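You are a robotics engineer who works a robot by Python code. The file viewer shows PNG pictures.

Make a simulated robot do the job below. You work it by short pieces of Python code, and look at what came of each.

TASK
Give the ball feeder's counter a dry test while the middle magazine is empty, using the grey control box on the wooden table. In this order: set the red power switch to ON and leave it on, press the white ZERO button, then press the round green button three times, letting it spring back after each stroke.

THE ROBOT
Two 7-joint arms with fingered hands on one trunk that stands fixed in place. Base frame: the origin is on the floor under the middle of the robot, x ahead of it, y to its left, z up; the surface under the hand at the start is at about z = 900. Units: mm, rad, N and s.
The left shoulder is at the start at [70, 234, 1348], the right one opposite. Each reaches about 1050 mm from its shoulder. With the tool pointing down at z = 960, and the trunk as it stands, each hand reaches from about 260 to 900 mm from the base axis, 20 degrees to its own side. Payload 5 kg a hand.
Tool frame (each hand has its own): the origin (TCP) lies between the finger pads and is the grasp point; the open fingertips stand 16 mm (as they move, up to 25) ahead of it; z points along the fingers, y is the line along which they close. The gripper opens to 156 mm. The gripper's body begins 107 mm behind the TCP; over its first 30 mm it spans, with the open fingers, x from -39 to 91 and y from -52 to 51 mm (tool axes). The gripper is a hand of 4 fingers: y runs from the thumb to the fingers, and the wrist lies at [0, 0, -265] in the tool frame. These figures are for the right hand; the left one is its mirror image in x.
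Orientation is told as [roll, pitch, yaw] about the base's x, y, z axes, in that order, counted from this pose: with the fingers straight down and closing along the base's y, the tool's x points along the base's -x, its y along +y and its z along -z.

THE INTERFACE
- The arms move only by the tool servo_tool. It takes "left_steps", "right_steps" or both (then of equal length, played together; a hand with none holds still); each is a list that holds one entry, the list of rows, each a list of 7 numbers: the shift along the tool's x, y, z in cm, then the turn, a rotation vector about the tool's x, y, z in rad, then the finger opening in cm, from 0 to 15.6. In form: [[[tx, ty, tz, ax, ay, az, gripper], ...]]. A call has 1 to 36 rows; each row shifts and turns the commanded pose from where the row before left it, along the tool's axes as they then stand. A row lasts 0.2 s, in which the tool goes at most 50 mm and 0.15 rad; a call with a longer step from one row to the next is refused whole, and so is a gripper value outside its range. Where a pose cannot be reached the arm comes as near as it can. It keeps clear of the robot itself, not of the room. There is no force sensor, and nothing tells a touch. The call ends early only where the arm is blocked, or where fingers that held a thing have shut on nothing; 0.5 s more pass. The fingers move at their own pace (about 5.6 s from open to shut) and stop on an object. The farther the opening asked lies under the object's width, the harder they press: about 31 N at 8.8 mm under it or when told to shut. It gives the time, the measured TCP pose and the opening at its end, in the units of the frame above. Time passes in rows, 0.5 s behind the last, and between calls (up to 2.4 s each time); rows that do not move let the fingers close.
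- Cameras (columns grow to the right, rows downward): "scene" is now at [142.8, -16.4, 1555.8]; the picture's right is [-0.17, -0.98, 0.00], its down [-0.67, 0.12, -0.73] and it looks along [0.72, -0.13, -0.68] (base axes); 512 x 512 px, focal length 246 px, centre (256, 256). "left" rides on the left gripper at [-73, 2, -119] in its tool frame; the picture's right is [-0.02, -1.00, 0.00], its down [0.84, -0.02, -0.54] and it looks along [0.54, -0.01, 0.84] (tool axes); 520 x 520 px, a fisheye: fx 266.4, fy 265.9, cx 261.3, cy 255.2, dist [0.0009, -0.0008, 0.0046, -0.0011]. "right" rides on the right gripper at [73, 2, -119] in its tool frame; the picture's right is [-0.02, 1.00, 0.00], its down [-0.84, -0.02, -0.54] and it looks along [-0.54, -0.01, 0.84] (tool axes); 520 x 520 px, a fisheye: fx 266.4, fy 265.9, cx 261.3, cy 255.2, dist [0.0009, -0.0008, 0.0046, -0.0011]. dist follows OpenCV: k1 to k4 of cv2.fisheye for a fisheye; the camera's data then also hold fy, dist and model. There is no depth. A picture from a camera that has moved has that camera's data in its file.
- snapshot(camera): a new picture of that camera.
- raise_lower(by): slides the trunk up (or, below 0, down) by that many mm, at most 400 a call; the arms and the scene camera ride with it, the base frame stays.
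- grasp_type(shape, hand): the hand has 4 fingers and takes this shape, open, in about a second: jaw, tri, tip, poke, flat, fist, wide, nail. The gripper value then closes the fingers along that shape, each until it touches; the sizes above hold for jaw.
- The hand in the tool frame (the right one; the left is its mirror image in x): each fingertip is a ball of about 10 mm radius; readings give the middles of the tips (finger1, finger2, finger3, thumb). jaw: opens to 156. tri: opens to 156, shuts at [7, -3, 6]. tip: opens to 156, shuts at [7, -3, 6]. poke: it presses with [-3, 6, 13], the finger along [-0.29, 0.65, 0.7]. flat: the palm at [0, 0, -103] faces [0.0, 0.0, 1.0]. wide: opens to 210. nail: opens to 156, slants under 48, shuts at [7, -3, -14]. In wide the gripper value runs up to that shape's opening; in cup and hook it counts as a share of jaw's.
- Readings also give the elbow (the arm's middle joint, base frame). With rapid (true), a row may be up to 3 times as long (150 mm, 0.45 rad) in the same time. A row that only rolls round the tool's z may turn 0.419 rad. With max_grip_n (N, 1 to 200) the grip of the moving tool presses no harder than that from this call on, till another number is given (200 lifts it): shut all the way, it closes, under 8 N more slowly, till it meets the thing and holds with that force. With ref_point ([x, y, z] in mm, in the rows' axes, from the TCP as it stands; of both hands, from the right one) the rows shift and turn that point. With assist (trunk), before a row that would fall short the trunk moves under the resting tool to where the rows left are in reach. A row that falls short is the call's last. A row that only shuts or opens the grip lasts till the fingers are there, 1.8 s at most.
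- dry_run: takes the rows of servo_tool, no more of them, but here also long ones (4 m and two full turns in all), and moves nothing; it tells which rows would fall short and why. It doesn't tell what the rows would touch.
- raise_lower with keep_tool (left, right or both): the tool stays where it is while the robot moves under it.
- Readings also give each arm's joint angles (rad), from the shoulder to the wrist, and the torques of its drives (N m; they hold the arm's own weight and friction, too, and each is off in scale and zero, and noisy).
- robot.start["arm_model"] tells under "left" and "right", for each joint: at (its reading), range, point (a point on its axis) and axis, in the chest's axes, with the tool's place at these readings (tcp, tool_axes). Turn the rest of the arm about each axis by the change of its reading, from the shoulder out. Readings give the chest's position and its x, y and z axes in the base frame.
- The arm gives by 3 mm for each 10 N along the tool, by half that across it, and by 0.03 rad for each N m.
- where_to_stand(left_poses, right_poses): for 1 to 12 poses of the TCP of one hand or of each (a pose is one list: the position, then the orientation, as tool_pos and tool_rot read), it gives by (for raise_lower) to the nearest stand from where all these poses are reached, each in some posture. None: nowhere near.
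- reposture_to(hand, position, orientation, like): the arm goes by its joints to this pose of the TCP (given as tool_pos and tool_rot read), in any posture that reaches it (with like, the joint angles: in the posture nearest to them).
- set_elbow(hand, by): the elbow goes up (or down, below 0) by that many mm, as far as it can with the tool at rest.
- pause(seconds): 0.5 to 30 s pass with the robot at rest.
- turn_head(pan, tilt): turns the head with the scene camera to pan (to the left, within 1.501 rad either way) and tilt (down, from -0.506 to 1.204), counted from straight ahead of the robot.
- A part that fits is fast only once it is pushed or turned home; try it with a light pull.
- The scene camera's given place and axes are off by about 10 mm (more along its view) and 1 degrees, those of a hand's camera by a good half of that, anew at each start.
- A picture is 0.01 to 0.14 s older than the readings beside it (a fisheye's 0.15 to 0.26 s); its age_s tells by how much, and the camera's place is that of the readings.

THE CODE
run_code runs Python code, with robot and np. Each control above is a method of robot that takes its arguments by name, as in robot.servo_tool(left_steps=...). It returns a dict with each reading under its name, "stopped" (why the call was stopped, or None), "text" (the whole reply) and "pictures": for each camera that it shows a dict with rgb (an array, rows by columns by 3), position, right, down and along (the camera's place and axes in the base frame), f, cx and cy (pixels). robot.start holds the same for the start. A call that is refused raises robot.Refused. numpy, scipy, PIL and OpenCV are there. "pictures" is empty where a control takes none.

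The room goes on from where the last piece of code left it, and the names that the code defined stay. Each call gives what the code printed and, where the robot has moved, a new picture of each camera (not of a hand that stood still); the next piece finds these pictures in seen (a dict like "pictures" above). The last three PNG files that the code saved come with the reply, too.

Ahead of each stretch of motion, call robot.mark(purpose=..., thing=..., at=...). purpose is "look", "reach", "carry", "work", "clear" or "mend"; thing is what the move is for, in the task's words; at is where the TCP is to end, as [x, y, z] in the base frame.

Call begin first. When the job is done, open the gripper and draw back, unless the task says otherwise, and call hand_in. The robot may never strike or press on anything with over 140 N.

Request:
begin()

```text
The code runs in /workdir/runs/start0.
time_s: 0.0
left_tool_pos: [671.1, 182.3, 1319.5]
left_tool_rot: [0.0, 0.001, -0.001]
left_grip_width: 156.0
left_shape: jaw
left_fingertips: [[-22.0, 87.8, 5.3], [20.9, 88.2, 5.8], [22.4, -87.6, 6.0], [-21.8, -88.3, 6.6]]
left_joint angles: [1.765, 0.642, -1.306, 1.189, -1.566, 1.983, -1.004]
left_joint torques: [21.41, -0.52, 16.43, -4.04, 1.02, 0.11, -0.44]
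left_elbow: [362.6, 421.2, 1411.8]
right_tool_pos: [486.1, -222.8, 1290.4]
right_tool_rot: [0.0, -0.002, -0.003]
right_grip_width: 156.0
right_shape: jaw
right_fingertips: [[21.8, 87.2, 6.2], [-22.5, 87.2, 6.2], [-21.2, -87.1, 5.7], [22.1, -86.7, 6.2]]
right_joint angles: [-0.164, 2.37, 0.372, 1.93, -0.789, 1.412, 2.091]
right_joint torques: [15.16, 10.93, 11.63, -8.16, 1.16, 0.35, 0.13]
right_elbow: [142.9, -467.3, 1600.4]
trunk travel left (down, up): [-734.0, 206.0]
chest position: [1.1, 0.7, 1347.8]
chest axes: [[1.0, 0.0002, -0.0002], [-0.0002, 1.0, 0.0], [0.0002, 0.0, 1.0]]
head pan, tilt: [-0.175, 0.749]
at 0 s; pictures: scene, right, left
```

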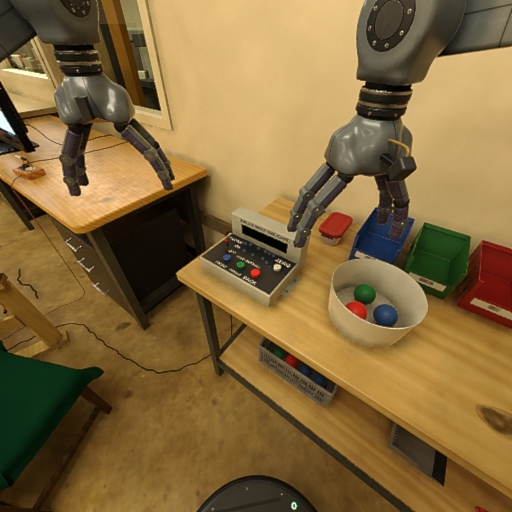

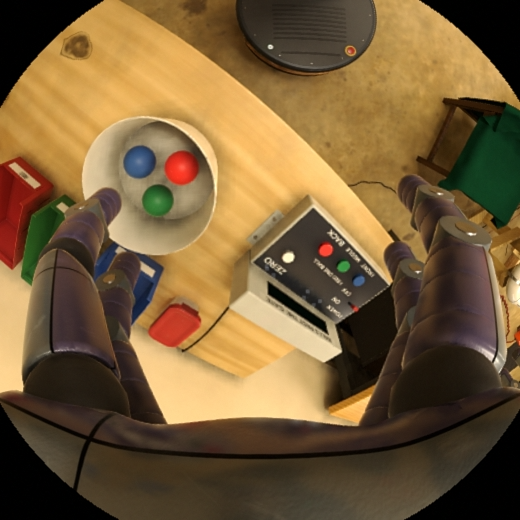

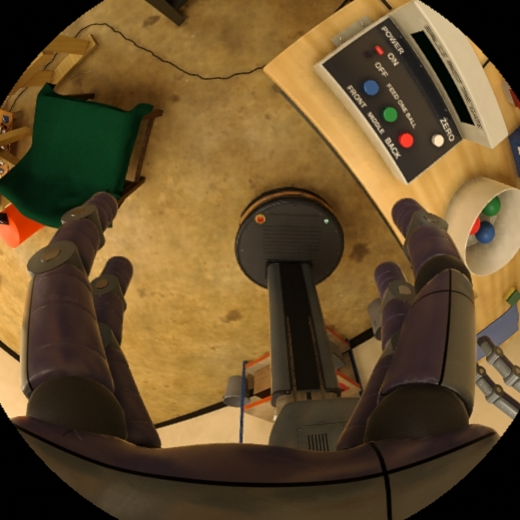

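```python
import cv2, pickle
from PIL import Image
S=robot.start
print(S.keys())
for k,p in S['pictures'].items():
    print(k,{a:(b if a!='rgb' else b.shape) for a,b in p.items()})
print(S['arm_model'])
def crop(p,box,s,name):
    im=Image.fromarray(np.asarray(p['rgb']).astype(np.uint8)).crop(box)
    im=im.resize((im.width*s,im.height*s),Image.BICUBIC); im.save(name)
P0=S['pictures']
crop(P0['scene'],(190,195,320,325),8,'a.png')
crop(P0['right'],(220,185,410,375),5,'b.png')
crop(P0['left'],(305,0,520,200),5,'c.png')
```

```text
dict_keys(['stopped', 'text', 'time_s', 'left_tool_pos', 'left_tool_rot', 'left_grip_width', 'left_shape', 'left_fingertips', 'left_joint angles', 'left_joint torques', 'left_elbow', 'right_tool_pos', 'right_tool_rot', 'right_grip_width', 'right_shape', 'right_fingertips', 'right_joint angles', 'right_joint torques', 'right_elbow', 'trunk travel left (down, up)', 'chest position', 'chest axes', 'head pan, tilt', 'pictures', 'arm_model'])
scene {'position': array([ 142.8,  -16.4, 1555.8]), 'right': array([-0.1738, -0.9848,  0.    ]), 'down': array([-0.6709,  0.1184, -0.7321]), 'along': array([ 0.7209, -0.1273, -0.6812]), 'f': 245.9, 'cx': 256.0, 'cy': 256.0, 'age_s': 0.107, 'rgb': (512, 512, 3)}
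right {'position': array([ 414.2, -220.1, 1409.8]), 'right': array([0.0259, 0.9997, 0.0021]), 'down': array([ 0.8378, -0.0228,  0.5454]), 'along': array([ 0.5453, -0.0124, -0.8382]), 'f': 266.4, 'cx': 261.3, 'cy': 255.2, 'fy': 265.9, 'dist': array([ 0.0009, -0.0008,  0.0046, -0.0011]), 'model': 'fisheye', 'age_s': 0.182, 'rgb': (520, 520, 3)}
left {'position': array([ 743.9,  183.8, 1437.4]), 'right': array([ 2.510e-02, -9.997e-01, -8.000e-04]), 'down': array([-0.8389, -0.0214,  0.5439]), 'along': array([-0.5437, -0.013 , -0.8392]), 'f': 266.4, 'cx': 261.3, 'cy': 255.2, 'fy': 265.9, 'dist': array([ 0.0009, -0.0008,  0.0046, -0.0011]), 'model': 'fisheye', 'age_s': 0.18, 'rgb': (520, 520, 3)}
{'left': {'at': [1.76505, 0.6428, -1.30498, 1.18805, -1.56573, 1.98269, -1.00356], 'range': [[-1.15192, 2.96706], [-0.40143, 2.56563], [-2.56563, 2.56563], [0.03491, 2.51327], [-2.86234, 2.86234], [-2.00713, 2.00713], [-3.00197, 3.00197]], 'point': [[69.8, 157.0, 0.1], [69.8, 233.6, 0.1], [152.6, 296.8, 16.4], [362.7, 418.9, 66.5], [484.8, 380.1, 120.9], [670.4, 181.3, 235.9], [670.4, 181.4, 180.9]], 'axis': [[0.0, -1.0, 0.0], [-0.1931, 0.0, 0.9812], [-0.7853, -0.5995, -0.1546], [0.3409, -0.2103, -0.9163], [-0.7727, 0.4925, -0.4006], [0.5372, 0.8434, 0.0007], [-0.0005, -0.0004, 1.0]], 'slides': [False, False, False, False, False, False, False], 'tcp': [670.5, 181.5, -28.7], 'tool_axes': [[-1.0, 0.0, -0.0005], [0.0, 1.0, 0.0004], [0.0005, 0.0004, -1.0]]}, 'right': {'at': [-0.16371, 2.37033, 0.37193, 1.93103, -0.78802, 1.41127, 2.09108], 'range': [[-1.15192, 2.96706], [-0.40143, 2.56563], [-2.56563, 2.56563], [0.03491, 2.51327], [-2.86234, 2.86234], [-2.00713, 2.00713], [-3.00197, 3.00197]], 'point': [[69.8, -156.9, 0.1], [69.8, -233.5, 0.1], [82.1, -307.0, 74.7], [142.3, -469.9, 251.9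], [273.0, -422.1, 253.5], [485.8, -222.5, 208.2], [485.9, -222.5, 153.2]], 'axis': [[0.0, -1.0, 0.0], [-0.9867, 0.0, 0.1628], [0.1167, -0.697, 0.7075], [-0.2529, 0.668, 0.6999], [0.8576, 0.4896, -0.1575], [-0.4958, 0.8684, -0.0004], [0.0014, 0.0003, -1.0]], 'slides': [False, False, False, False, False, False, False], 'tcp': [486.2, -222.4, -56.4], 'tool_axes': [[-1.0, 0.0016, -0.0014], [0.0016, 1.0, 0.0003], [0.0014, 0.0003, -1.0]]}}
at 0 s; pictures: a.png, b.png, c.png
```

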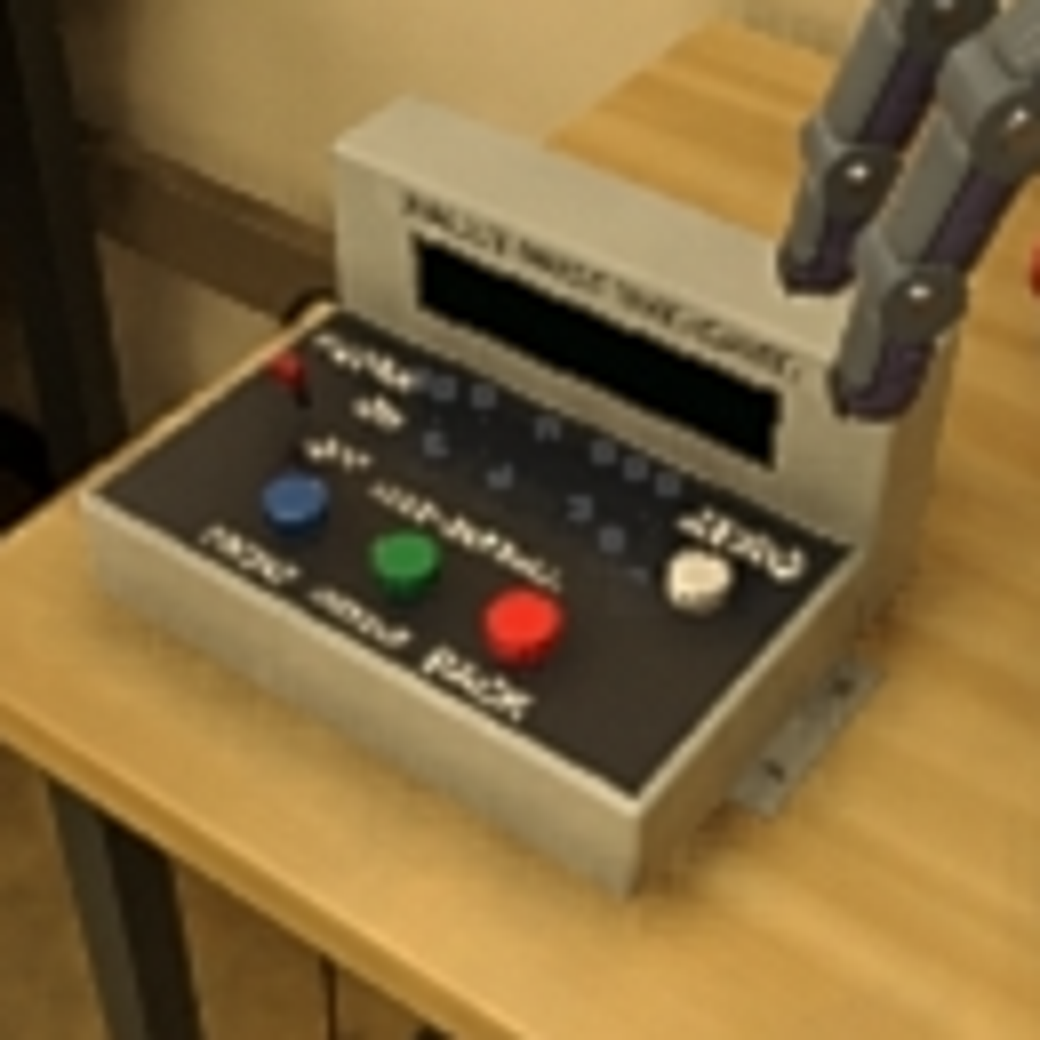

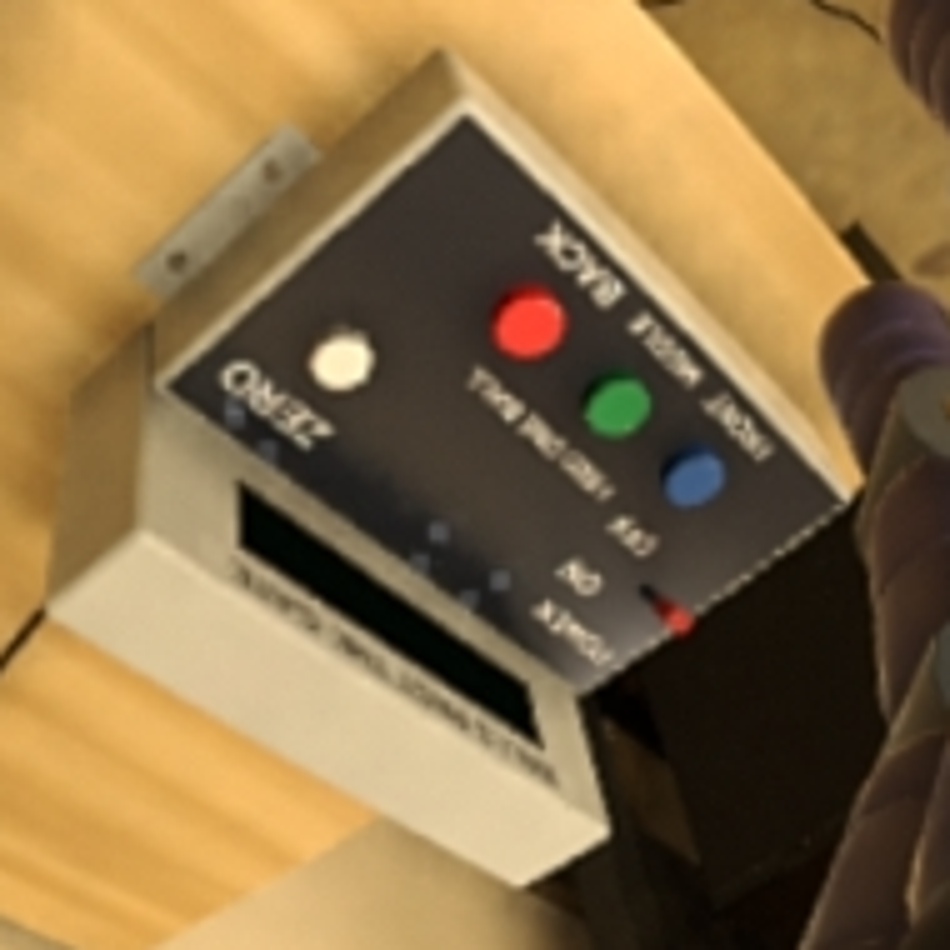

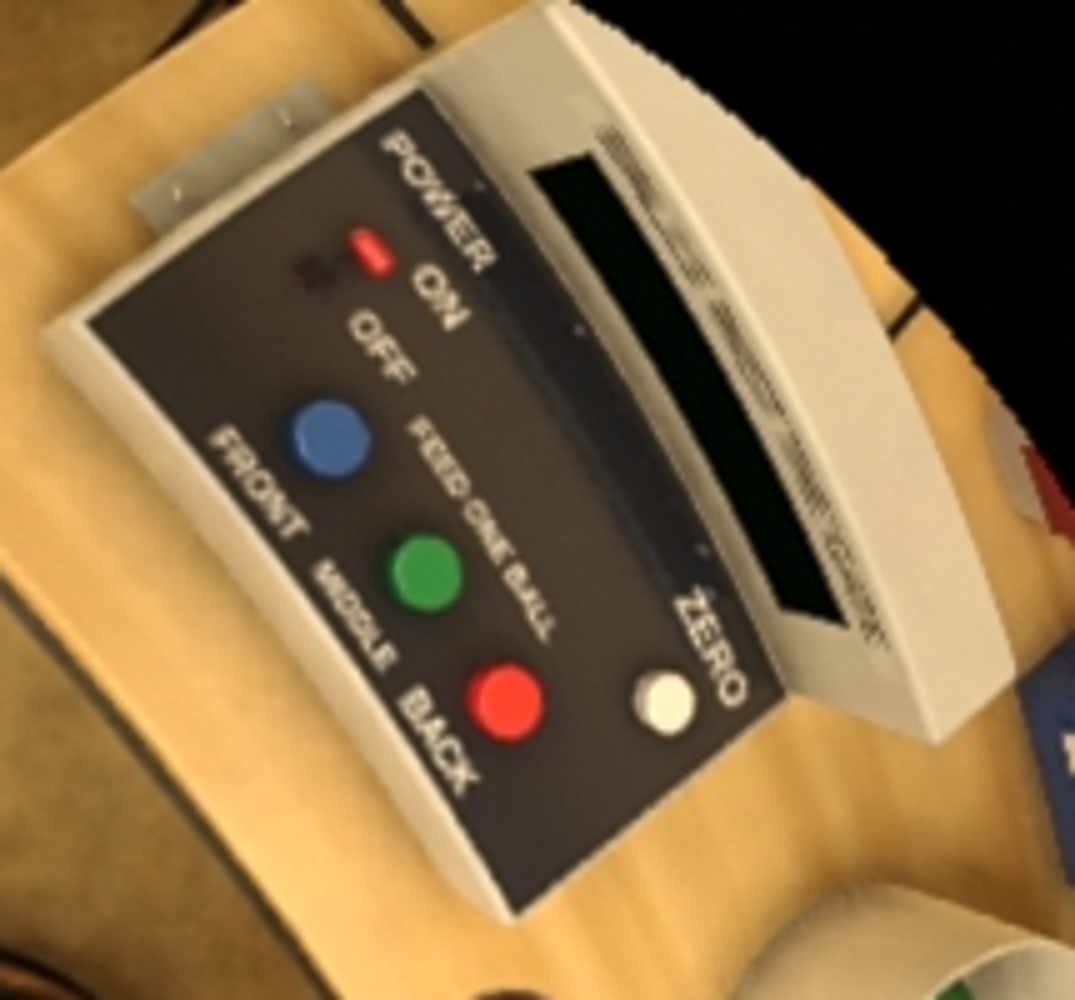

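```python
def ray(p,uv):
    u,v=uv
    if p.get('model')=='fisheye':
        K=np.array([[p['f'],0,p['cx']],[0,p['fy'],p['cy']],[0,0,1.]])
        x,y=cv2.fisheye.undistortPoints(np.array([[[u,v]]],float),K,np.array(p['dist'],float))[0,0]
    else:
        x=(u-p['cx'])/p['f'];y=(v-p['cy'])/p['f']
    d=x*np.array(p['right'])+y*np.array(p['down'])+np.array(p['along'])
    return np.array(p['position'],float),d/np.linalg.norm(d)
def proj(p,X):
    d=np.array(X,float)-p['position']
    x,y,z=d@p['right'],d@p['down'],d@p['along']
    if p.get('model')=='fisheye':
        r=np.hypot(x,y);th=np.arctan2(r,z);k=p['dist']
        td=th*(1+k[0]*th**2+k[1]*th**4+k[2]*th**6+k[3]*th**8)
        return np.array([p['cx']+p['f']*td*x/r,p['cy']+p['fy']*td*y/r])
    return np.array([p['cx']+p['f']*x/z,p['cy']+p['f']*y/z])
def tri(rs):
    A=np.zeros((3,3));b=np.zeros(3)
    for o,d in rs:
        M=np.eye(3)-np.outer(d,d);A+=M;b+=M@o
    X=np.linalg.solve(A,b)
    return X,[round(float(np.linalg.norm(np.cross(X-o,d))),1) for o,d in rs]
def un(pt,box,s): return (box[0]+pt[0]/s-0.5,box[1]+pt[1]/s-0.5)
F={'blue':((295,494),(695,478),(331,437)),
'green':((405,553),(618,406),(427,572)),
'red':((523,617),(530,325),(507,702)),
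'white':((699,571),(342,362),(668,703)),
'cap':((286,367),(678,620),(373,252)),
'base':((304,404),(648,594),(314,270)),
'FL':((92,495),(846,502),(87,322)),
'FR':((637,797),(468,112),(516,912)),
'BR':((856,548),(168,387),(785,692)),
'BL':((337,312),(580,694),(420,88)),
'TFL':((335,148),(608,831),(548,6)),
'TFR':(None,(143,533),(935,742)),
'TBR':(None,(49,610),(1016,668)),
}
boxes={'scene':((190,195),8),'right':((220,185),5),'left':((305,0),5)}
obs0={}
for n,v in F.items():
    obs0[n]={c:un(pt,*boxes[c]) for c,pt in zip(['scene','right','left'],v) if pt}
    X,e=tri([ray(P0[c],uv) for c,uv in obs0[n].items()])
    X2,e2=tri([ray(P0[c],uv) for c,uv in obs0[n].items() if c!='scene'])
    print(n,X.round(1),e,X2.round(1),e2)
```

```text
blue [789.9 -13.1 955.9] [11.3, 8.9, 5.3] [790.3  -7.  952.5] [4.1, 4.1]
green [746.2 -57.4 955.5] [10.4, 7.9, 4.7] [746.5 -51.7 953.3] [3.4, 3.4]
red [ 702.2 -101.5  954.3] [10.1, 7.0, 4.5] [702.8 -95.7 953.3] [2.3, 2.3]
white [ 717.  -179.9  954.3] [10.6, 7.7, 4.0] [ 717.8 -173.4  954.9] [2.0, 2.0]
cap [859.1 -15.1 976.1] [12.0, 9.6, 5.3] [859.5  -8.2 976. ] [4.4, 4.4]
base [862.6 -16.8 945.4] [17.3, 4.6, 14.5] [863.7  -7.5 941.3] [5.6, 5.6]
FL [819.1  77.6 945.3] [10.9, 9.6, 5.6] [819.7  83.9 942.5] [5.2, 5.2]
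FR [ 612.3 -131.9  941.3] [9.2, 7.1, 3.8] [ 613.3 -126.4  941.3] [2.7, 2.7]
BR [ 735.1 -254.9  940.3] [12.3, 10.0, 3.5] [ 736.1 -246.2  943.9] [2.3, 2.3]
BL [941.6 -44.6 943.7] [12.3, 9.6, 5.0] [941.4 -37.6 946.1] [3.9, 3.9]
TFL [ 949.5  -48.6 1033.5] [14.4, 12.0, 6.2] [ 949.3  -40.2 1034.4] [5.6, 5.6]
TFR [ 738.  -253.  1035.7] [1.5, 1.5] [ 738.  -253.  1035.7] [1.5, 1.5]
TBR [ 778.7 -292.8 1035.6] [2.5, 2.5] [ 778.7 -292.8 1035.6] [2.5, 2.5]
at 0 s; pictures: none, as the robot has not moved
```

```python
def avg(cam,n=6):
    ps=[robot.snapshot(camera=cam)['pictures'][cam] for i in range(n)]
    p=dict(ps[-1]);p['rgb']=np.mean([np.asarray(q['rgb'],float) for q in ps],0)
    return p
A0={c:avg(c) for c in ['scene','right','left']}
def zoom(p,c,h,s,gam=1.0):
    x,y=int(round(c[0])),int(round(c[1]))
    a=np.asarray(p['rgb'],float)
    a=np.pad(a,((h,h),(h,h),(0,0)))[y:y+2*h,x:x+2*h]
    a=255*(a/255)**gam
    return cv2.resize(a,None,fx=s,fy=s,interpolation=cv2.INTER_CUBIC).clip(0,255).astype(np.uint8)
ims=[zoom(A0[c],obs0['cap'][c],16,20,0.6) for c in A0]
Image.fromarray(np.hstack(ims)).save('a.png')
```

```text
at 0 s; pictures: a.png
```

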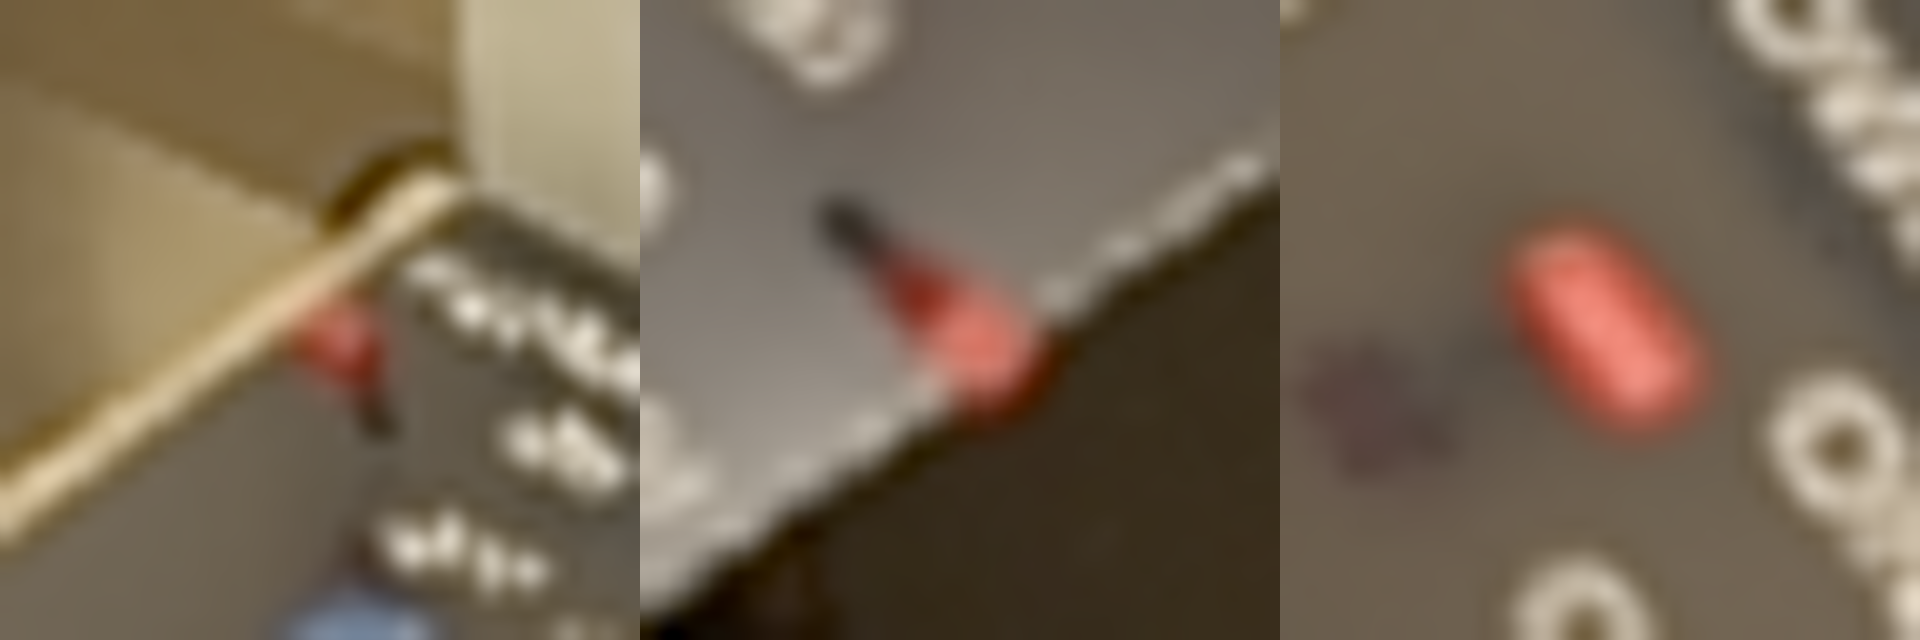

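```python
from scipy.optimize import least_squares
from scipy.spatial.transform import Rotation as Rot
R0=np.diag([-1.,1,-1])
def Rof(rpy): return Rot.from_euler('xyz',rpy).as_matrix()@R0
def rpyof(R): return Rot.from_matrix(R@R0.T).as_euler('xyz')
def corr(p,x):
    # x: 3 shift, 3 rot in camera axes
    M=np.array([p['right'],p['down'],p['along']]).T
    U,_,Vt=np.linalg.svd(M);M=U@Vt
    q=dict(p);q['position']=np.array(p['position'])+M@x[:3]
    M2=M@Rot.from_rotvec(x[3:]).as_matrix()
    q['right'],q['down'],q['along']=M2.T
    return q
names=[n for n in obs0 if n!='base']
cams=['scene','right','left']
OBS=[(c,P0[c],n,np.array(uv)) for n in names for c,uv in obs0[n].items()]
def bundle(OBS,fixed={}):
    names=sorted(set(o[2] for o in OBS if o[2] not in fixed))
    X0=np.concatenate([tri([ray(o[1],o[3]) for o in OBS if o[2]==n])[0] for n in names])
    sig={'scene':np.array([6,6,10,.012,.012,.012]),'right':np.array([3.5,3.5,6,.007,.007,.007]),'left':np.array([3.5,3.5,6,.007,.007,.007])}
    def f(x):
        C={c:x[6*i:6*i+6] for i,c in enumerate(cams)}
        X=dict(zip(names,x[18:].reshape(-1,3)));X.update(fixed)
        r=[C[c]/sig[c] for c in cams]
        for c,p,n,uv in OBS: r.append((proj(corr(p,C[c]),X[n])-uv)/0.5)
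        for g in (['FL','FR','BL','BR'],['blue','green','red']):
            z=np.array([X[n][2] for n in g]);r.append((z-z.mean())/0.5)
        return np.concatenate(r)
    s=least_squares(f,np.r_[np.zeros(18),X0],x_scale='jac',loss='soft_l1')
    cov=np.linalg.inv(s.jac.T@s.jac);sd=np.sqrt(np.diag(cov))
    C={c:s.x[6*i:6*i+6] for i,c in enumerate(cams)}
    X=dict(zip(names,s.x[18:].reshape(-1,3)))
    print('rms',np.sqrt(np.mean(s.fun**2)))
    for c in C:print(c,C[c].round(4))
    for n,e in zip(names,sd[18:].reshape(-1,3)):print(n,X[n].round(1),e.round(1))
    return C,X
np.set_printoptions(suppress=True)
C,X=bundle(OBS)
U=(X['FR']-X['FL']+X['BR']-X['BL']);U[2]=0;U/=np.linalg.norm(U);V=np.cross([0,0,1],U)
print(U,V)
O=X['FL']
for n in X: print(n,np.round([(X[n]-O)@U,(X[n]-O)@V,X[n][2]-O[2]],1))
def projN(p,Xs):
    d=Xs-p['position'];x,y,z=d@p['right'],d@p['down'],d@p['along']
    if p.get('model')=='fisheye':
        r=np.hypot(x,y);th=np.arctan2(r,z);k=p['dist']
        td=th*(1+k[0]*th**2+k[1]*th**4+k[2]*th**6+k[3]*th**8)
        return p['cx']+p['f']*td*x/r,p['cy']+p['fy']*td*y/r
    return p['cx']+p['f']*x/z,p['cy']+p['f']*y/z
def rect(p,ur=(-10,130),vr=(30,190),s=4,dz=0):
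    uu,vv=np.meshgrid(np.arange(ur[0],ur[1],1/s),np.arange(vr[1],vr[0],-1/s))
    Xs=O+uu[...,None]*U+vv[...,None]*V+np.array([0,0,dz])
    a,b=projN(p,Xs)
    return cv2.remap(np.asarray(p['rgb'],np.float32),a.astype(np.float32),b.astype(np.float32),cv2.INTER_CUBIC).clip(0,255).astype(np.uint8)
Image.fromarray(np.hstack([rect(corr(A0[c],C[c])) for c in cams])).save('a.png')
```

```text
rms 0.5106269931185827
scene [-3.5139  3.5664  4.47    0.0031 -0.0128 -0.0108]
right [-1.302   1.2945 -1.4925 -0.001  -0.0049  0.012 ]
left [-0.1798  0.4853  0.8135 -0.0055  0.0036 -0.0017]
BL [942.4 -41.2 944.5] [7.8 4.2 7.7]
BR [ 735.1 -249.6  944.5] [5.5 5.3 7.7]
FL [820.1  80.8 944.6] [6.1 3.8 7.7]
FR [ 612.8 -128.1  944.5] [4.3 3.9 7.7]
TBR [ 778.6 -297.1 1035.1] [5.6 5.5 6.6]
TFL [ 951.8  -44.8 1032.8] [7.5 4.2 6.9]
TFR [ 737.7 -256.6 1036. ] [5.1 4.9 6.4]
blue [790.3  -9.6 955.9] [5.6 3.7 7.3]
cap [860.  -11.5 976.5] [6.4 3.8 7.4]
green [746.5 -54.  955.9] [5.2 3.7 7.3]
red [702.6 -97.9 955.9] [4.8 3.8 7.3]
white [ 717.3 -176.   956.6] [5.1 4.4 7.5]
[-0.70482021 -0.70938599  0.        ] [ 0.70938599 -0.70482021  0.        ]
BL [  0.4 172.8  -0.1]
BR [294.3 172.6  -0.1]
FL [0. 0. 0.]
FR [294.3   0.2  -0.1]
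TBR [297.4 236.9  90.5]
TFL [ -3.6 182.   88.2]
TFR [297.5 179.3  91.4]
blue [85.2 42.6 11.3]
cap [37.4 93.3 31.9]
green [147.5  42.8  11.3]
red [209.6  42.6  11.3]
white [254.7 108.1  12. ]
at 0 s; pictures: a.png
```

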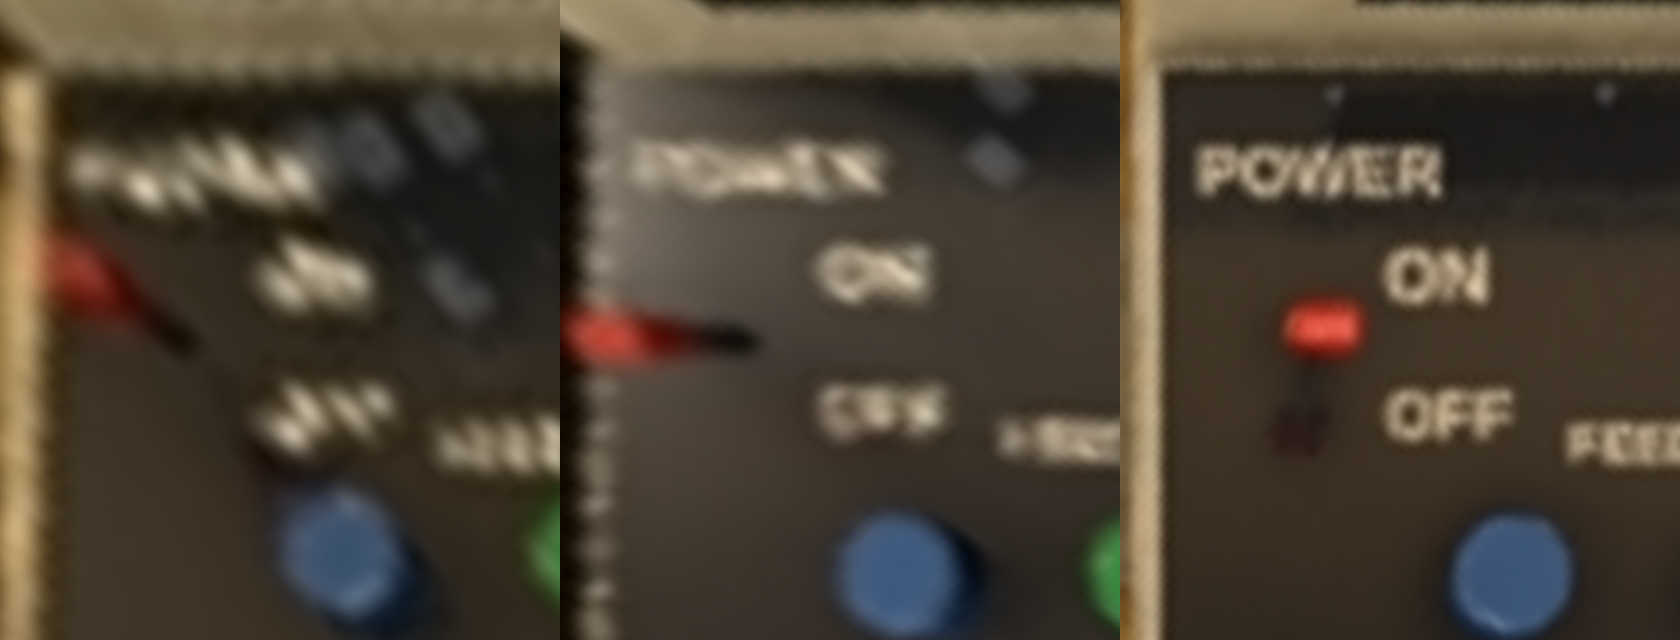

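```python
robot.mark(purpose="reach",thing="red power switch",at=[835,13,985])
r=robot.grasp_type(shape='poke',hand='left')
print(r['text'])
A1={c:avg(c,3) for c in ['scene','left']}
Image.fromarray(np.hstack([zoom(A0['scene'],(115,140),75,6,0.8),zoom(A1['scene'],(115,140),75,6,0.8)])).save('a.png')
```

```text
time_s: 1.6
left_tool_pos: [671.1, 182.1, 1319.7]
left_tool_rot: [0.0, 0.001, -0.001]
left_grip_width: 0.3
left_shape: poke
left_fingertips: [[-21.5, 14.3, -37.1], [22.2, 11.1, -36.7], [22.0, -11.8, -37.6], [-1.0, -1.0, 5.3]]
left_joint angles: [1.765, 0.642, -1.306, 1.187, -1.566, 1.983, -1.004]
left_joint torques: [21.25, -0.59, 16.41, -3.89, 1.06, 0.05, -0.44]
left_elbow: [362.6, 421.2, 1411.8]
right_tool_pos: [486.1, -222.9, 1290.4]
right_tool_rot: [0.0, -0.002, -0.003]
right_grip_width: 156.0
right_shape: jaw
right_fingertips: [[21.8, 87.2, 6.2], [-22.5, 87.2, 6.2], [-21.2, -87.1, 5.7], [22.1, -86.7, 6.2]]
right_joint angles: [-0.164, 2.37, 0.372, 1.93, -0.789, 1.412, 2.091]
right_joint torques: [14.63, 11.28, 11.99, -7.97, 1.16, 0.41, 0.15]
right_elbow: [142.9, -467.3, 1600.4]
trunk travel left (down, up): [-734.0, 206.0]
chest position: [1.1, 0.6, 1347.8]
chest axes: [[1.0, 0.0, -0.0002], [0.0, 1.0, 0.0001], [0.0002, -0.0001, 1.0]]
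head pan, tilt: [-0.175, 0.749]
at 2 s; pictures: scene, left, a.png
```

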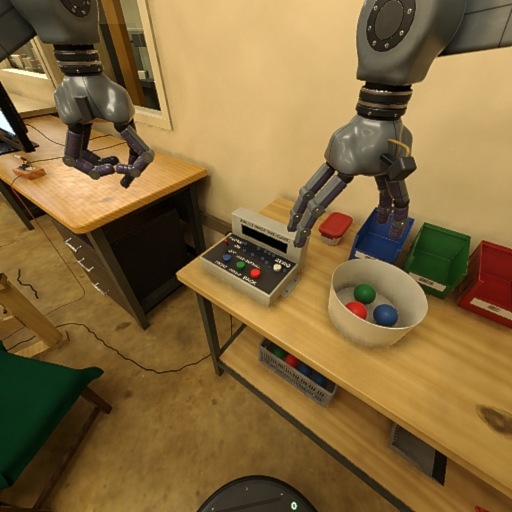

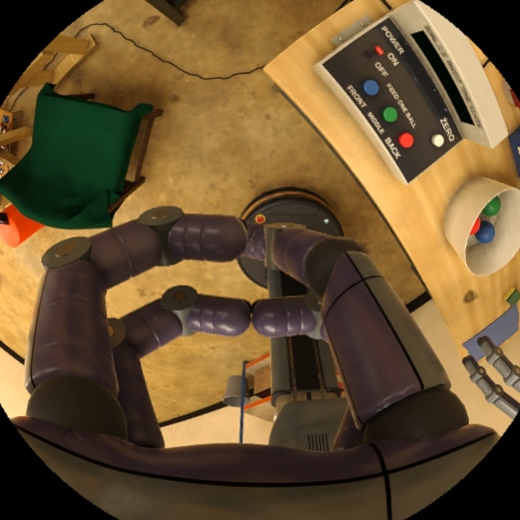

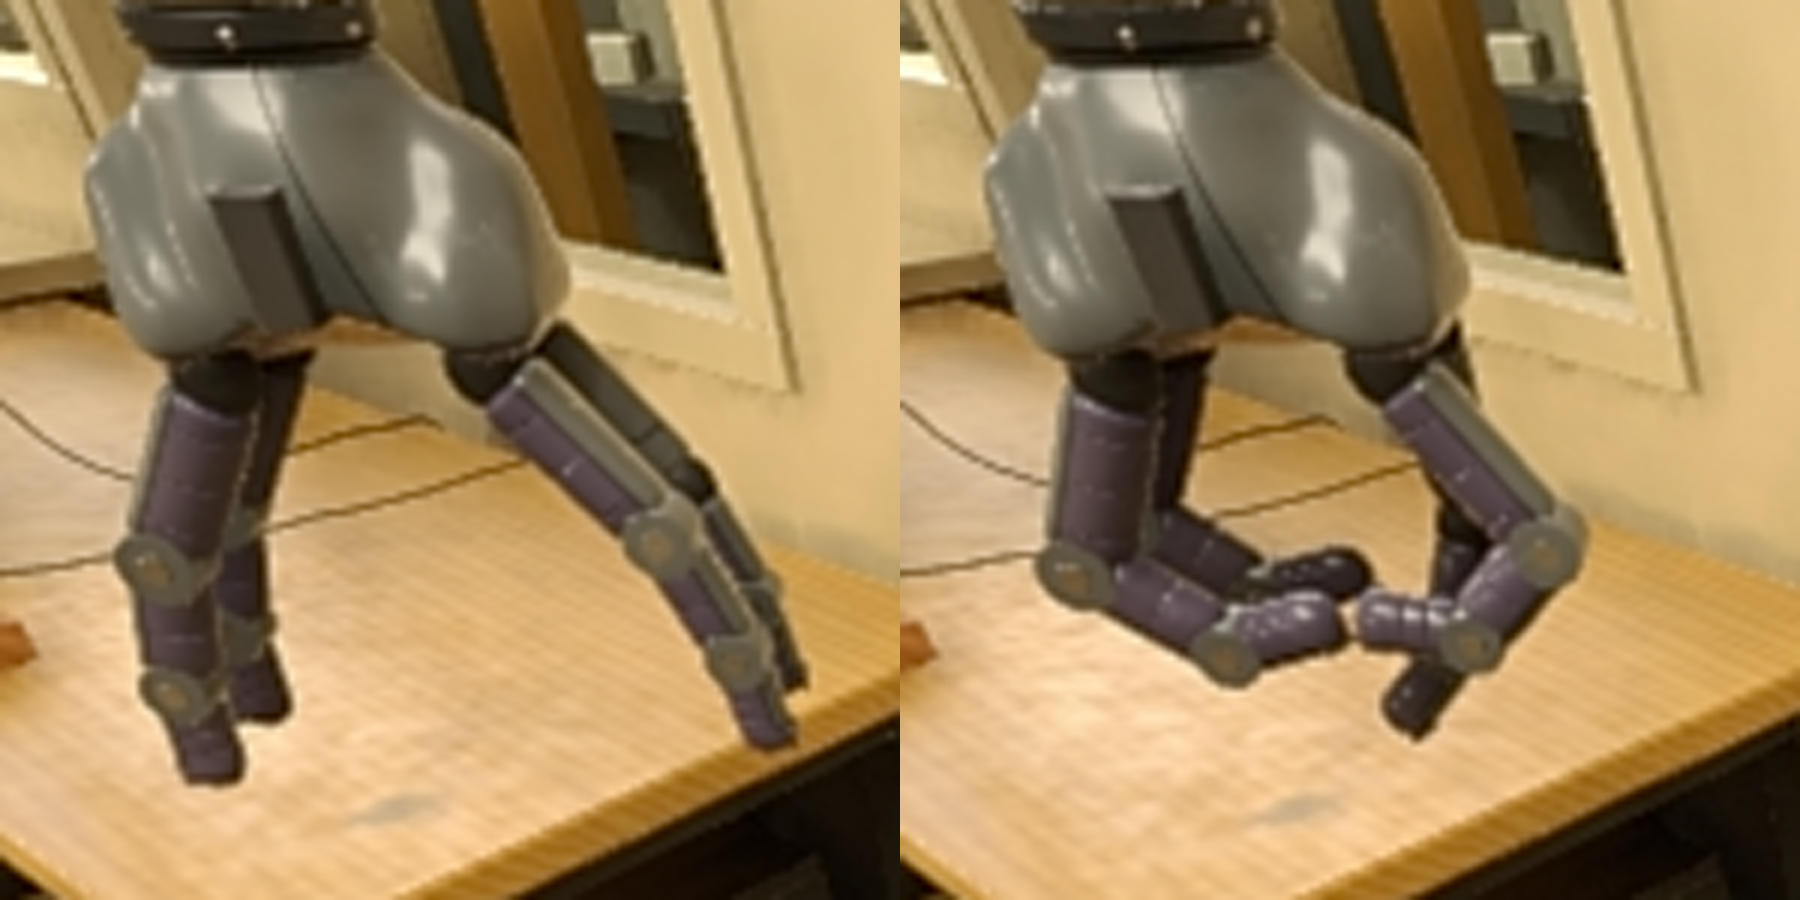

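```python
Z=np.array([0,0,1.])
TIP=np.array([-0.5,-0.7,5.8])
def mkrows(p,R,way,step=40,astep=0.11,g=0.0,ease=True):
    rows=[];p=np.array(p,float)
    for w in way:
        q,Q=np.array(w[0],float),w[1]
        rv=Rot.from_matrix(R.T@Q).as_rotvec()
        n=w[2] if len(w)>2 else max(1,int(np.ceil(max(np.linalg.norm(q-p)/step,np.linalg.norm(rv)/astep)*(1.5 if ease else 1))))
        p0,Ra=p.copy(),R.copy()
        for i in range(1,n+1):
            t=i/n; t=3*t*t-2*t**3 if ease else t
            pn=p0+(q-p0)*t;Rn=Ra@Rot.from_rotvec(rv*t).as_matrix()
            rows.append([*(R.T@(pn-p)/10),*Rot.from_matrix(R.T@Rn).as_rotvec(),g]);p,R=pn,Rn
    return [[float(x) for x in r] for r in rows]
def B(u,v,h): return O+u*U+v*V+h*Z
def Rtilt(yaw,tilt):
    return Rot.from_rotvec(U*np.radians(tilt)).as_matrix()@Rof([0,0,np.radians(yaw)])
RW=Rtilt(-45,15);print(RW.round(3),rpyof(RW))
pc,Rc=np.array(r['left_tool_pos']),Rof(r['left_tool_rot'])
T=lambda x,R=RW:(x-R@TIP,R)
rows=mkrows(pc,Rc,[T(B(37,55,75))])
print(len(rows))
rows2=mkrows(T(B(37,55,75))[0],RW,[(*T(B(*a)),1) for a in [(37,70,28),(37,105,28),(37,90,70),(255,108,50),(255,108,15),(255,108,50),(147,43,50),(147,43,15)]])
print(robot.dry_run(left_steps=[rows+rows2])['text'])
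```

```text
[[-0.683  0.707  0.184]
 [ 0.683  0.707 -0.182]
 [-0.259  0.001 -0.966]] [ 0.00086507 -0.26179799 -0.78551205]
15
left hand would fall short: row 17 (row 17: joint 4 at its end (1 is at the shoulder); short by 8.0 mm and 0.0 rad; another posture of the arm reaches the last pose; with assist the robot looks for a place from which the rows are in reach)
left fingertips at the last pose, as now bent (base frame): [[765.0, -51.0, 1006.0], [733.0, -22.0, 994.0], [716.0, -39.0, 994.0], [747.0, -55.0, 960.0]]
at 2 s; pictures: scene
```

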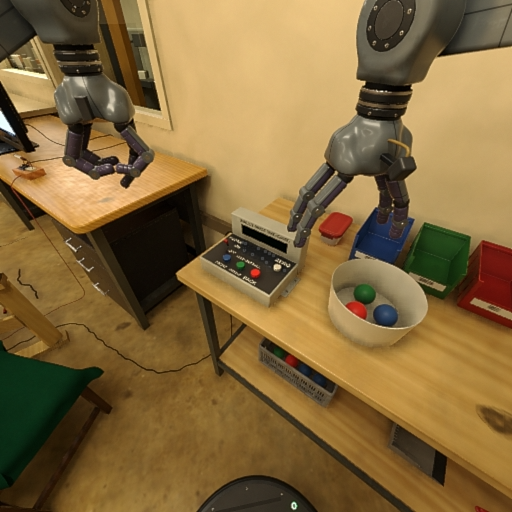

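```python
def Rlean(yaw,tilt,head):
    h=np.radians(head);ax=np.array([np.sin(h),-np.cos(h),0])
    return Rot.from_rotvec(ax*np.radians(tilt)).as_matrix()@Rof([0,0,np.radians(yaw)])
RL=Rlean(-45,26,-30);RB=Rlean(-45,16,-40)
print(RL.round(3),RL@[.29,.65,.7]@np.array([U,V,Z]).T)
rows=mkrows(pc,Rc,[T(B(37,55,55),RL)])
print(len(rows))
rows2=mkrows(T(B(37,55,55),RL)[0],RL,[(*T(B(*a),RL),1) for a in [(37,70,26),(37,105,26),(37,80,60)]]+[(*T(B(*a),RB),2) for a in [(255,108,50),(255,108,12),(255,108,50),(147,43,50),(147,43,12)]])
d=robot.dry_run(left_steps=[rows+rows2]);print(d['text'])
```

```text
[[-0.622  0.684  0.38 ]
 [ 0.658  0.72  -0.219]
 [-0.423  0.113 -0.899]] [-0.73229211  0.01970581 -0.67820347]
15
every row is in reach
left fingertips at the last pose, as now bent (base frame): [[763.0, -51.0, 1004.0], [732.0, -22.0, 992.0], [715.0, -39.0, 991.0], [747.0, -55.0, 957.0]]
at 2 s; pictures: scene
```

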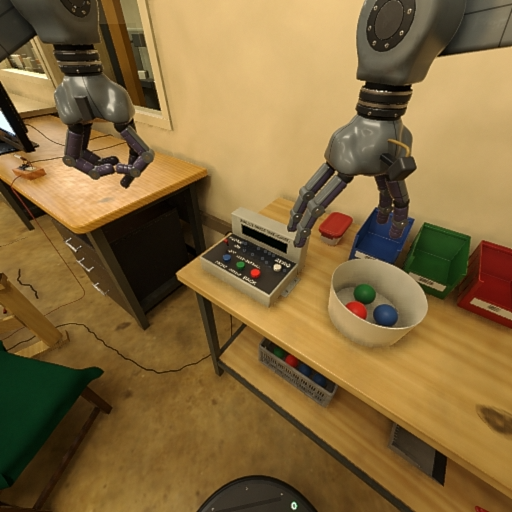

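```python
cur=[pc,Rc]
def go(way,**k):
    global cur,r
    rows=mkrows(cur[0],cur[1],way,**k)
    r=robot.servo_tool(left_steps=[rows])
    p,R=np.array(r['left_tool_pos']),Rof(r['left_tool_rot'])
    cur=[np.array(way[-1][0]),way[-1][1]] if not r['stopped'] else [p,R]
    t=p+R@np.array(r['left_fingertips'][3])
    print('stopped',r['stopped'],'pos',p,'err',(p-way[-1][0]).round(1),'rot err',Rot.from_matrix(R@way[-1][1].T).as_rotvec().round(3))
    print('tip uvh',np.round([(t-O)@U,(t-O)@V,(t-O)[2]],1),'thumb',r['left_fingertips'][3],'q',r['left_joint angles'],'tq',r['left_joint torques'],'chest',r['chest position'])
    return r
w=T(B(37,50,55),RL)
robot.mark(purpose="reach",thing="red power switch",at=[float(x) for x in w[0]])
go([w]);print(r['text'])
A2={c:avg(c,4) for c in cams};r2=r
Image.fromarray(zoom(A2['left'],(260,260),260,2,0.8)).save('a.png')
Image.fromarray(np.hstack([zoom(A2[c],proj(corr(A2[c],C[c]),X['cap']),40,10,0.7) for c in ['scene','right']])).save('b.png')
```

```text
stopped None pos [ 828.5   22.  1004.5] err [ 1.   0.6 -0.2] rot err [0.004 0.002 0.001]
tip uvh [34.5 50.3 53.6] thumb [0.0, 0.5, 7.0] q [1.396, 0.41, -1.515, 1.007, -1.74, 1.023, -1.745] tq [24.7, 0.54, 16.66, -2.5, 0.97, -1.01, -0.41] chest [1.1, 0.7, 1347.4]
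time_s: 5.1
left_tool_pos: [828.5, 22.0, 1004.5]
left_tool_rot: [0.127, -0.433, -0.813]
left_grip_width: 0.3
left_shape: poke
left_fingertips: [[-22.4, 12.7, -40.2], [22.4, 14.0, -40.3], [21.8, -13.3, -39.4], [0.0, 0.5, 7.0]]
left_joint angles: [1.396, 0.41, -1.515, 1.007, -1.74, 1.023, -1.745]
left_joint torques: [24.7, 0.54, 16.66, -2.5, 0.97, -1.01, -0.41]
left_elbow: [400.3, 343.2, 1290.9]
right_tool_pos: [486.3, -222.9, 1290.2]
right_tool_rot: [0.0, -0.002, -0.003]
right_grip_width: 156.0
right_shape: jaw
right_fingertips: [[21.8, 87.2, 6.2], [-22.5, 87.2, 6.2], [-21.2, -87.1, 5.7], [22.1, -86.7, 6.2]]
right_joint angles: [-0.164, 2.37, 0.372, 1.93, -0.787, 1.412, 2.091]
right_joint torques: [14.4, 10.78, 11.8, -7.89, 1.11, 0.45, 0.04]
right_elbow: [142.9, -467.3, 1600.4]
left joints allow a turn about the tool's z of: [1.222, -4.712]
trunk travel left (down, up): [-734.0, 206.0]
chest position: [1.1, 0.7, 1347.4]
chest axes: [[1.0, 0.0, -0.0001], [0.0, 1.0, 0.0], [0.0001, 0.0, 1.0]]
head pan, tilt: [-0.175, 0.749]
at 5 s; pictures: scene, left, a.png, b.png
```

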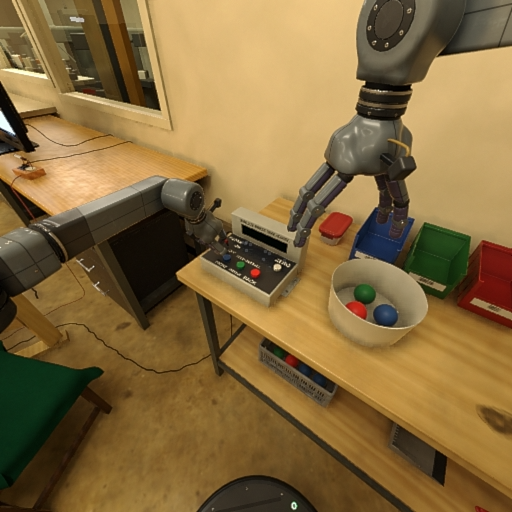

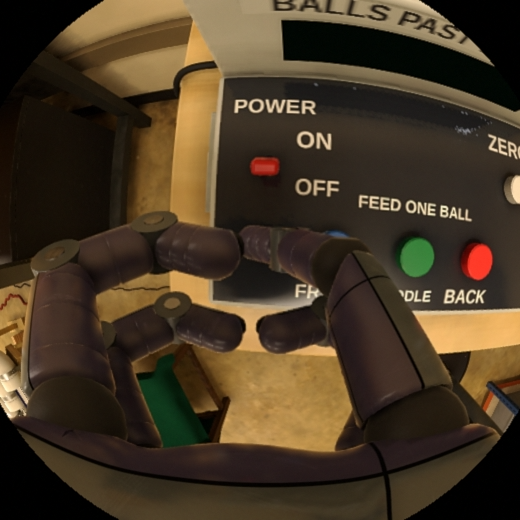

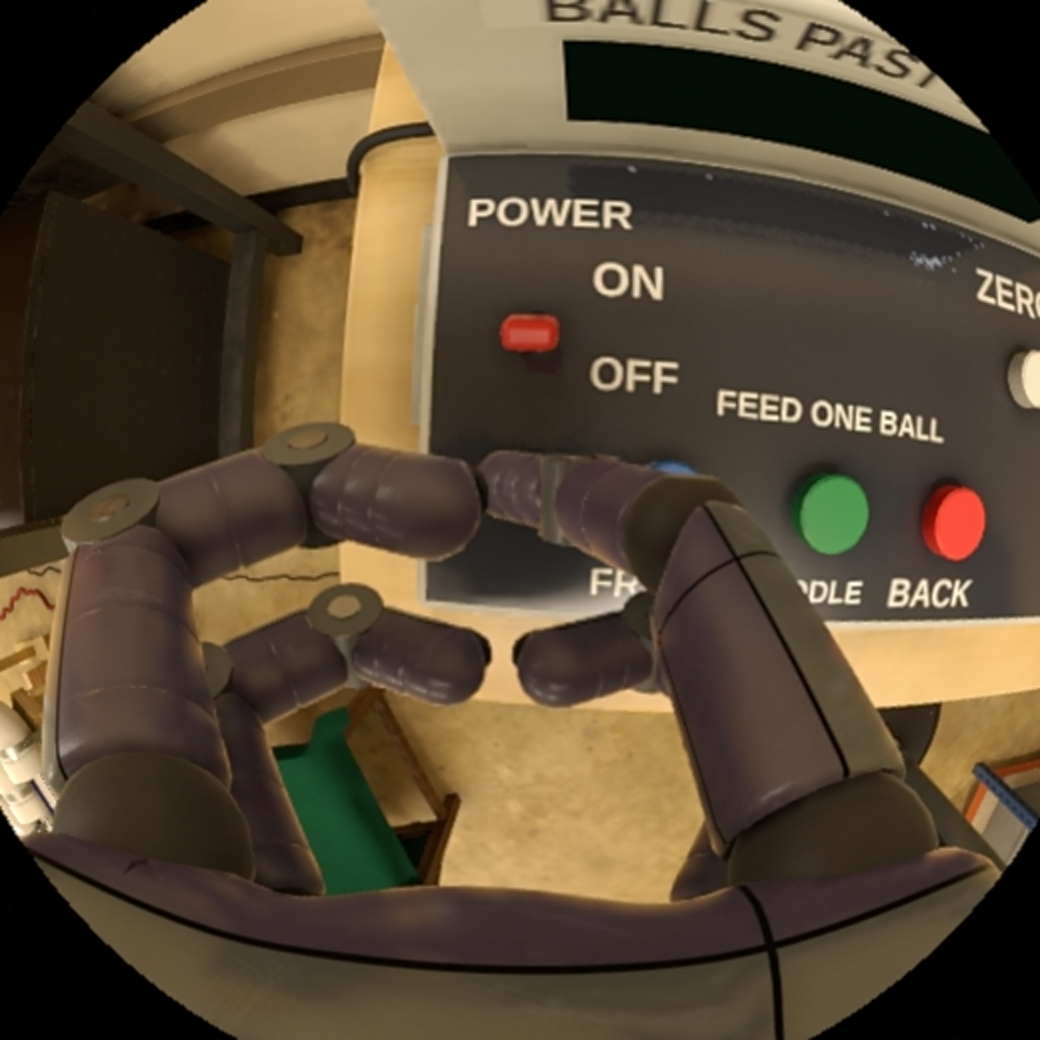

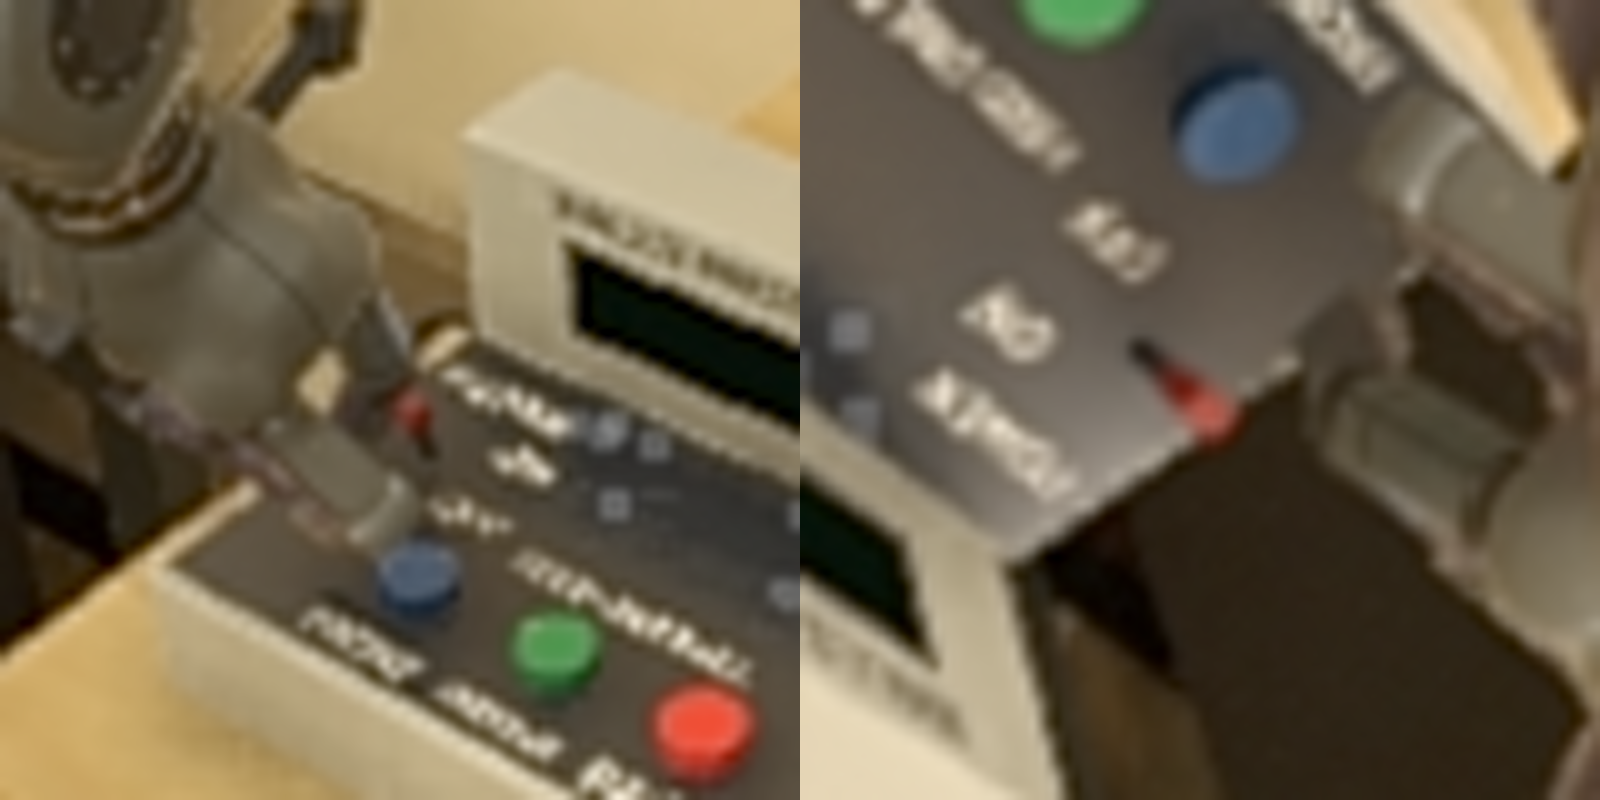

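```python
o2={'cap':(530,333),'green':(834,514),'red':(958,523),'BL':(448,156),'FL':(426,600)}
for n,pt in o2.items():
    print(n,un(pt,(0,0),2),proj(corr(A2['left'],C['left']),X[n]).round(1))
OBS2=OBS+[('left',A2['left'],n,np.array(un(pt,(0,0),2))) for n,pt in o2.items()]
def tipof(r,i=3): return np.array(r['left_tool_pos'])+Rof(r['left_tool_rot'])@np.array(r['left_fingertips'][i])
C,X=bundle(OBS2)
U=(X['FR']-X['FL']+X['BR']-X['BL']);U[2]=0;U/=np.linalg.norm(U);V=np.cross([0,0,1],U);O=X['FL']
def uvh(x): return np.round([(x-O)@U,(x-O)@V,x[2]-O[2]],1)
for n in X: print(n,uvh(X[n]))
print('tip',uvh(tipof(r2)))
im=zoom(A2['left'],(260,260),130,4,0.6).copy()
q=corr(A2['left'],C['left'])
for i in range(4):
    t=tipof(r2,i);a=(proj(q,t)-130+.5)*4
    cv2.circle(im,tuple(int(x) for x in a),int(4*266*10/np.linalg.norm(t-q['position'])),(0,255,0),1)
Image.fromarray(im).save('a.png')
```

```text
cap (264.5, 166.0) [272.3 170.1]
green (416.5, 256.5) [416.3 256.4]
red (478.5, 261.0) [476.2 261. ]
BL (223.5, 77.5) [232.7  83.7]
FL (212.5, 299.5) [221.7 296.4]
rms 0.6009386005466695
scene [-3.582   0.0222 15.9295  0.0114 -0.0142 -0.0159]
right [ 0.2735  9.4312  1.5164 -0.0045 -0.0024  0.0077]
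left [ 4.1884  0.7105  1.1361 -0.0022  0.0103 -0.0032]
BL [941.  -41.3 957.7] [3.1 3.  4.6]
BR [ 738.7 -246.2  957.6] [2.8 2.8 4.6]
FL [820.1  77.7 957.8] [2.6 2.9 4.6]
FR [ 618.3 -127.9  957.6] [2.4 2.6 4.6]
TBR [ 781.2 -292.5 1046.1] [2.9 2.9 4.5]
TFL [ 949.   -44.5 1044.6] [3.  3.2 4.6]
TFR [ 741.  -253.1 1046.8] [2.6 2.7 4.5]
blue [791.5 -11.1 968.4] [2.4 2.7 4.4]
cap [859.2 -12.8 989.2] [2.6 2.8 4.6]
green [748.9 -54.7 968.4] [2.2 2.5 4.4]
red [706.2 -97.8 968.3] [2.  2.4 4.4]
white [ 720.9 -174.3  969. ] [2.5 2.6 4.7]
BL [ -0.  169.7  -0.1]
BR [288.  169.3  -0.2]
FL [0. 0. 0.]
FR [288.1   0.4  -0.2]
TBR [291.1 232.1  88.3]
TFL [ -3.3 177.5  86.8]
TFR [291.2 175.7  89. ]
blue [83.4 42.  10.6]
cap [37.1 91.3 31.4]
green [144.3  42.2  10.6]
red [205.   42.   10.6]
white [249.2 106.2  11.2]
tip [32.6 48.  40.5]
at 5 s; pictures: a.png
```

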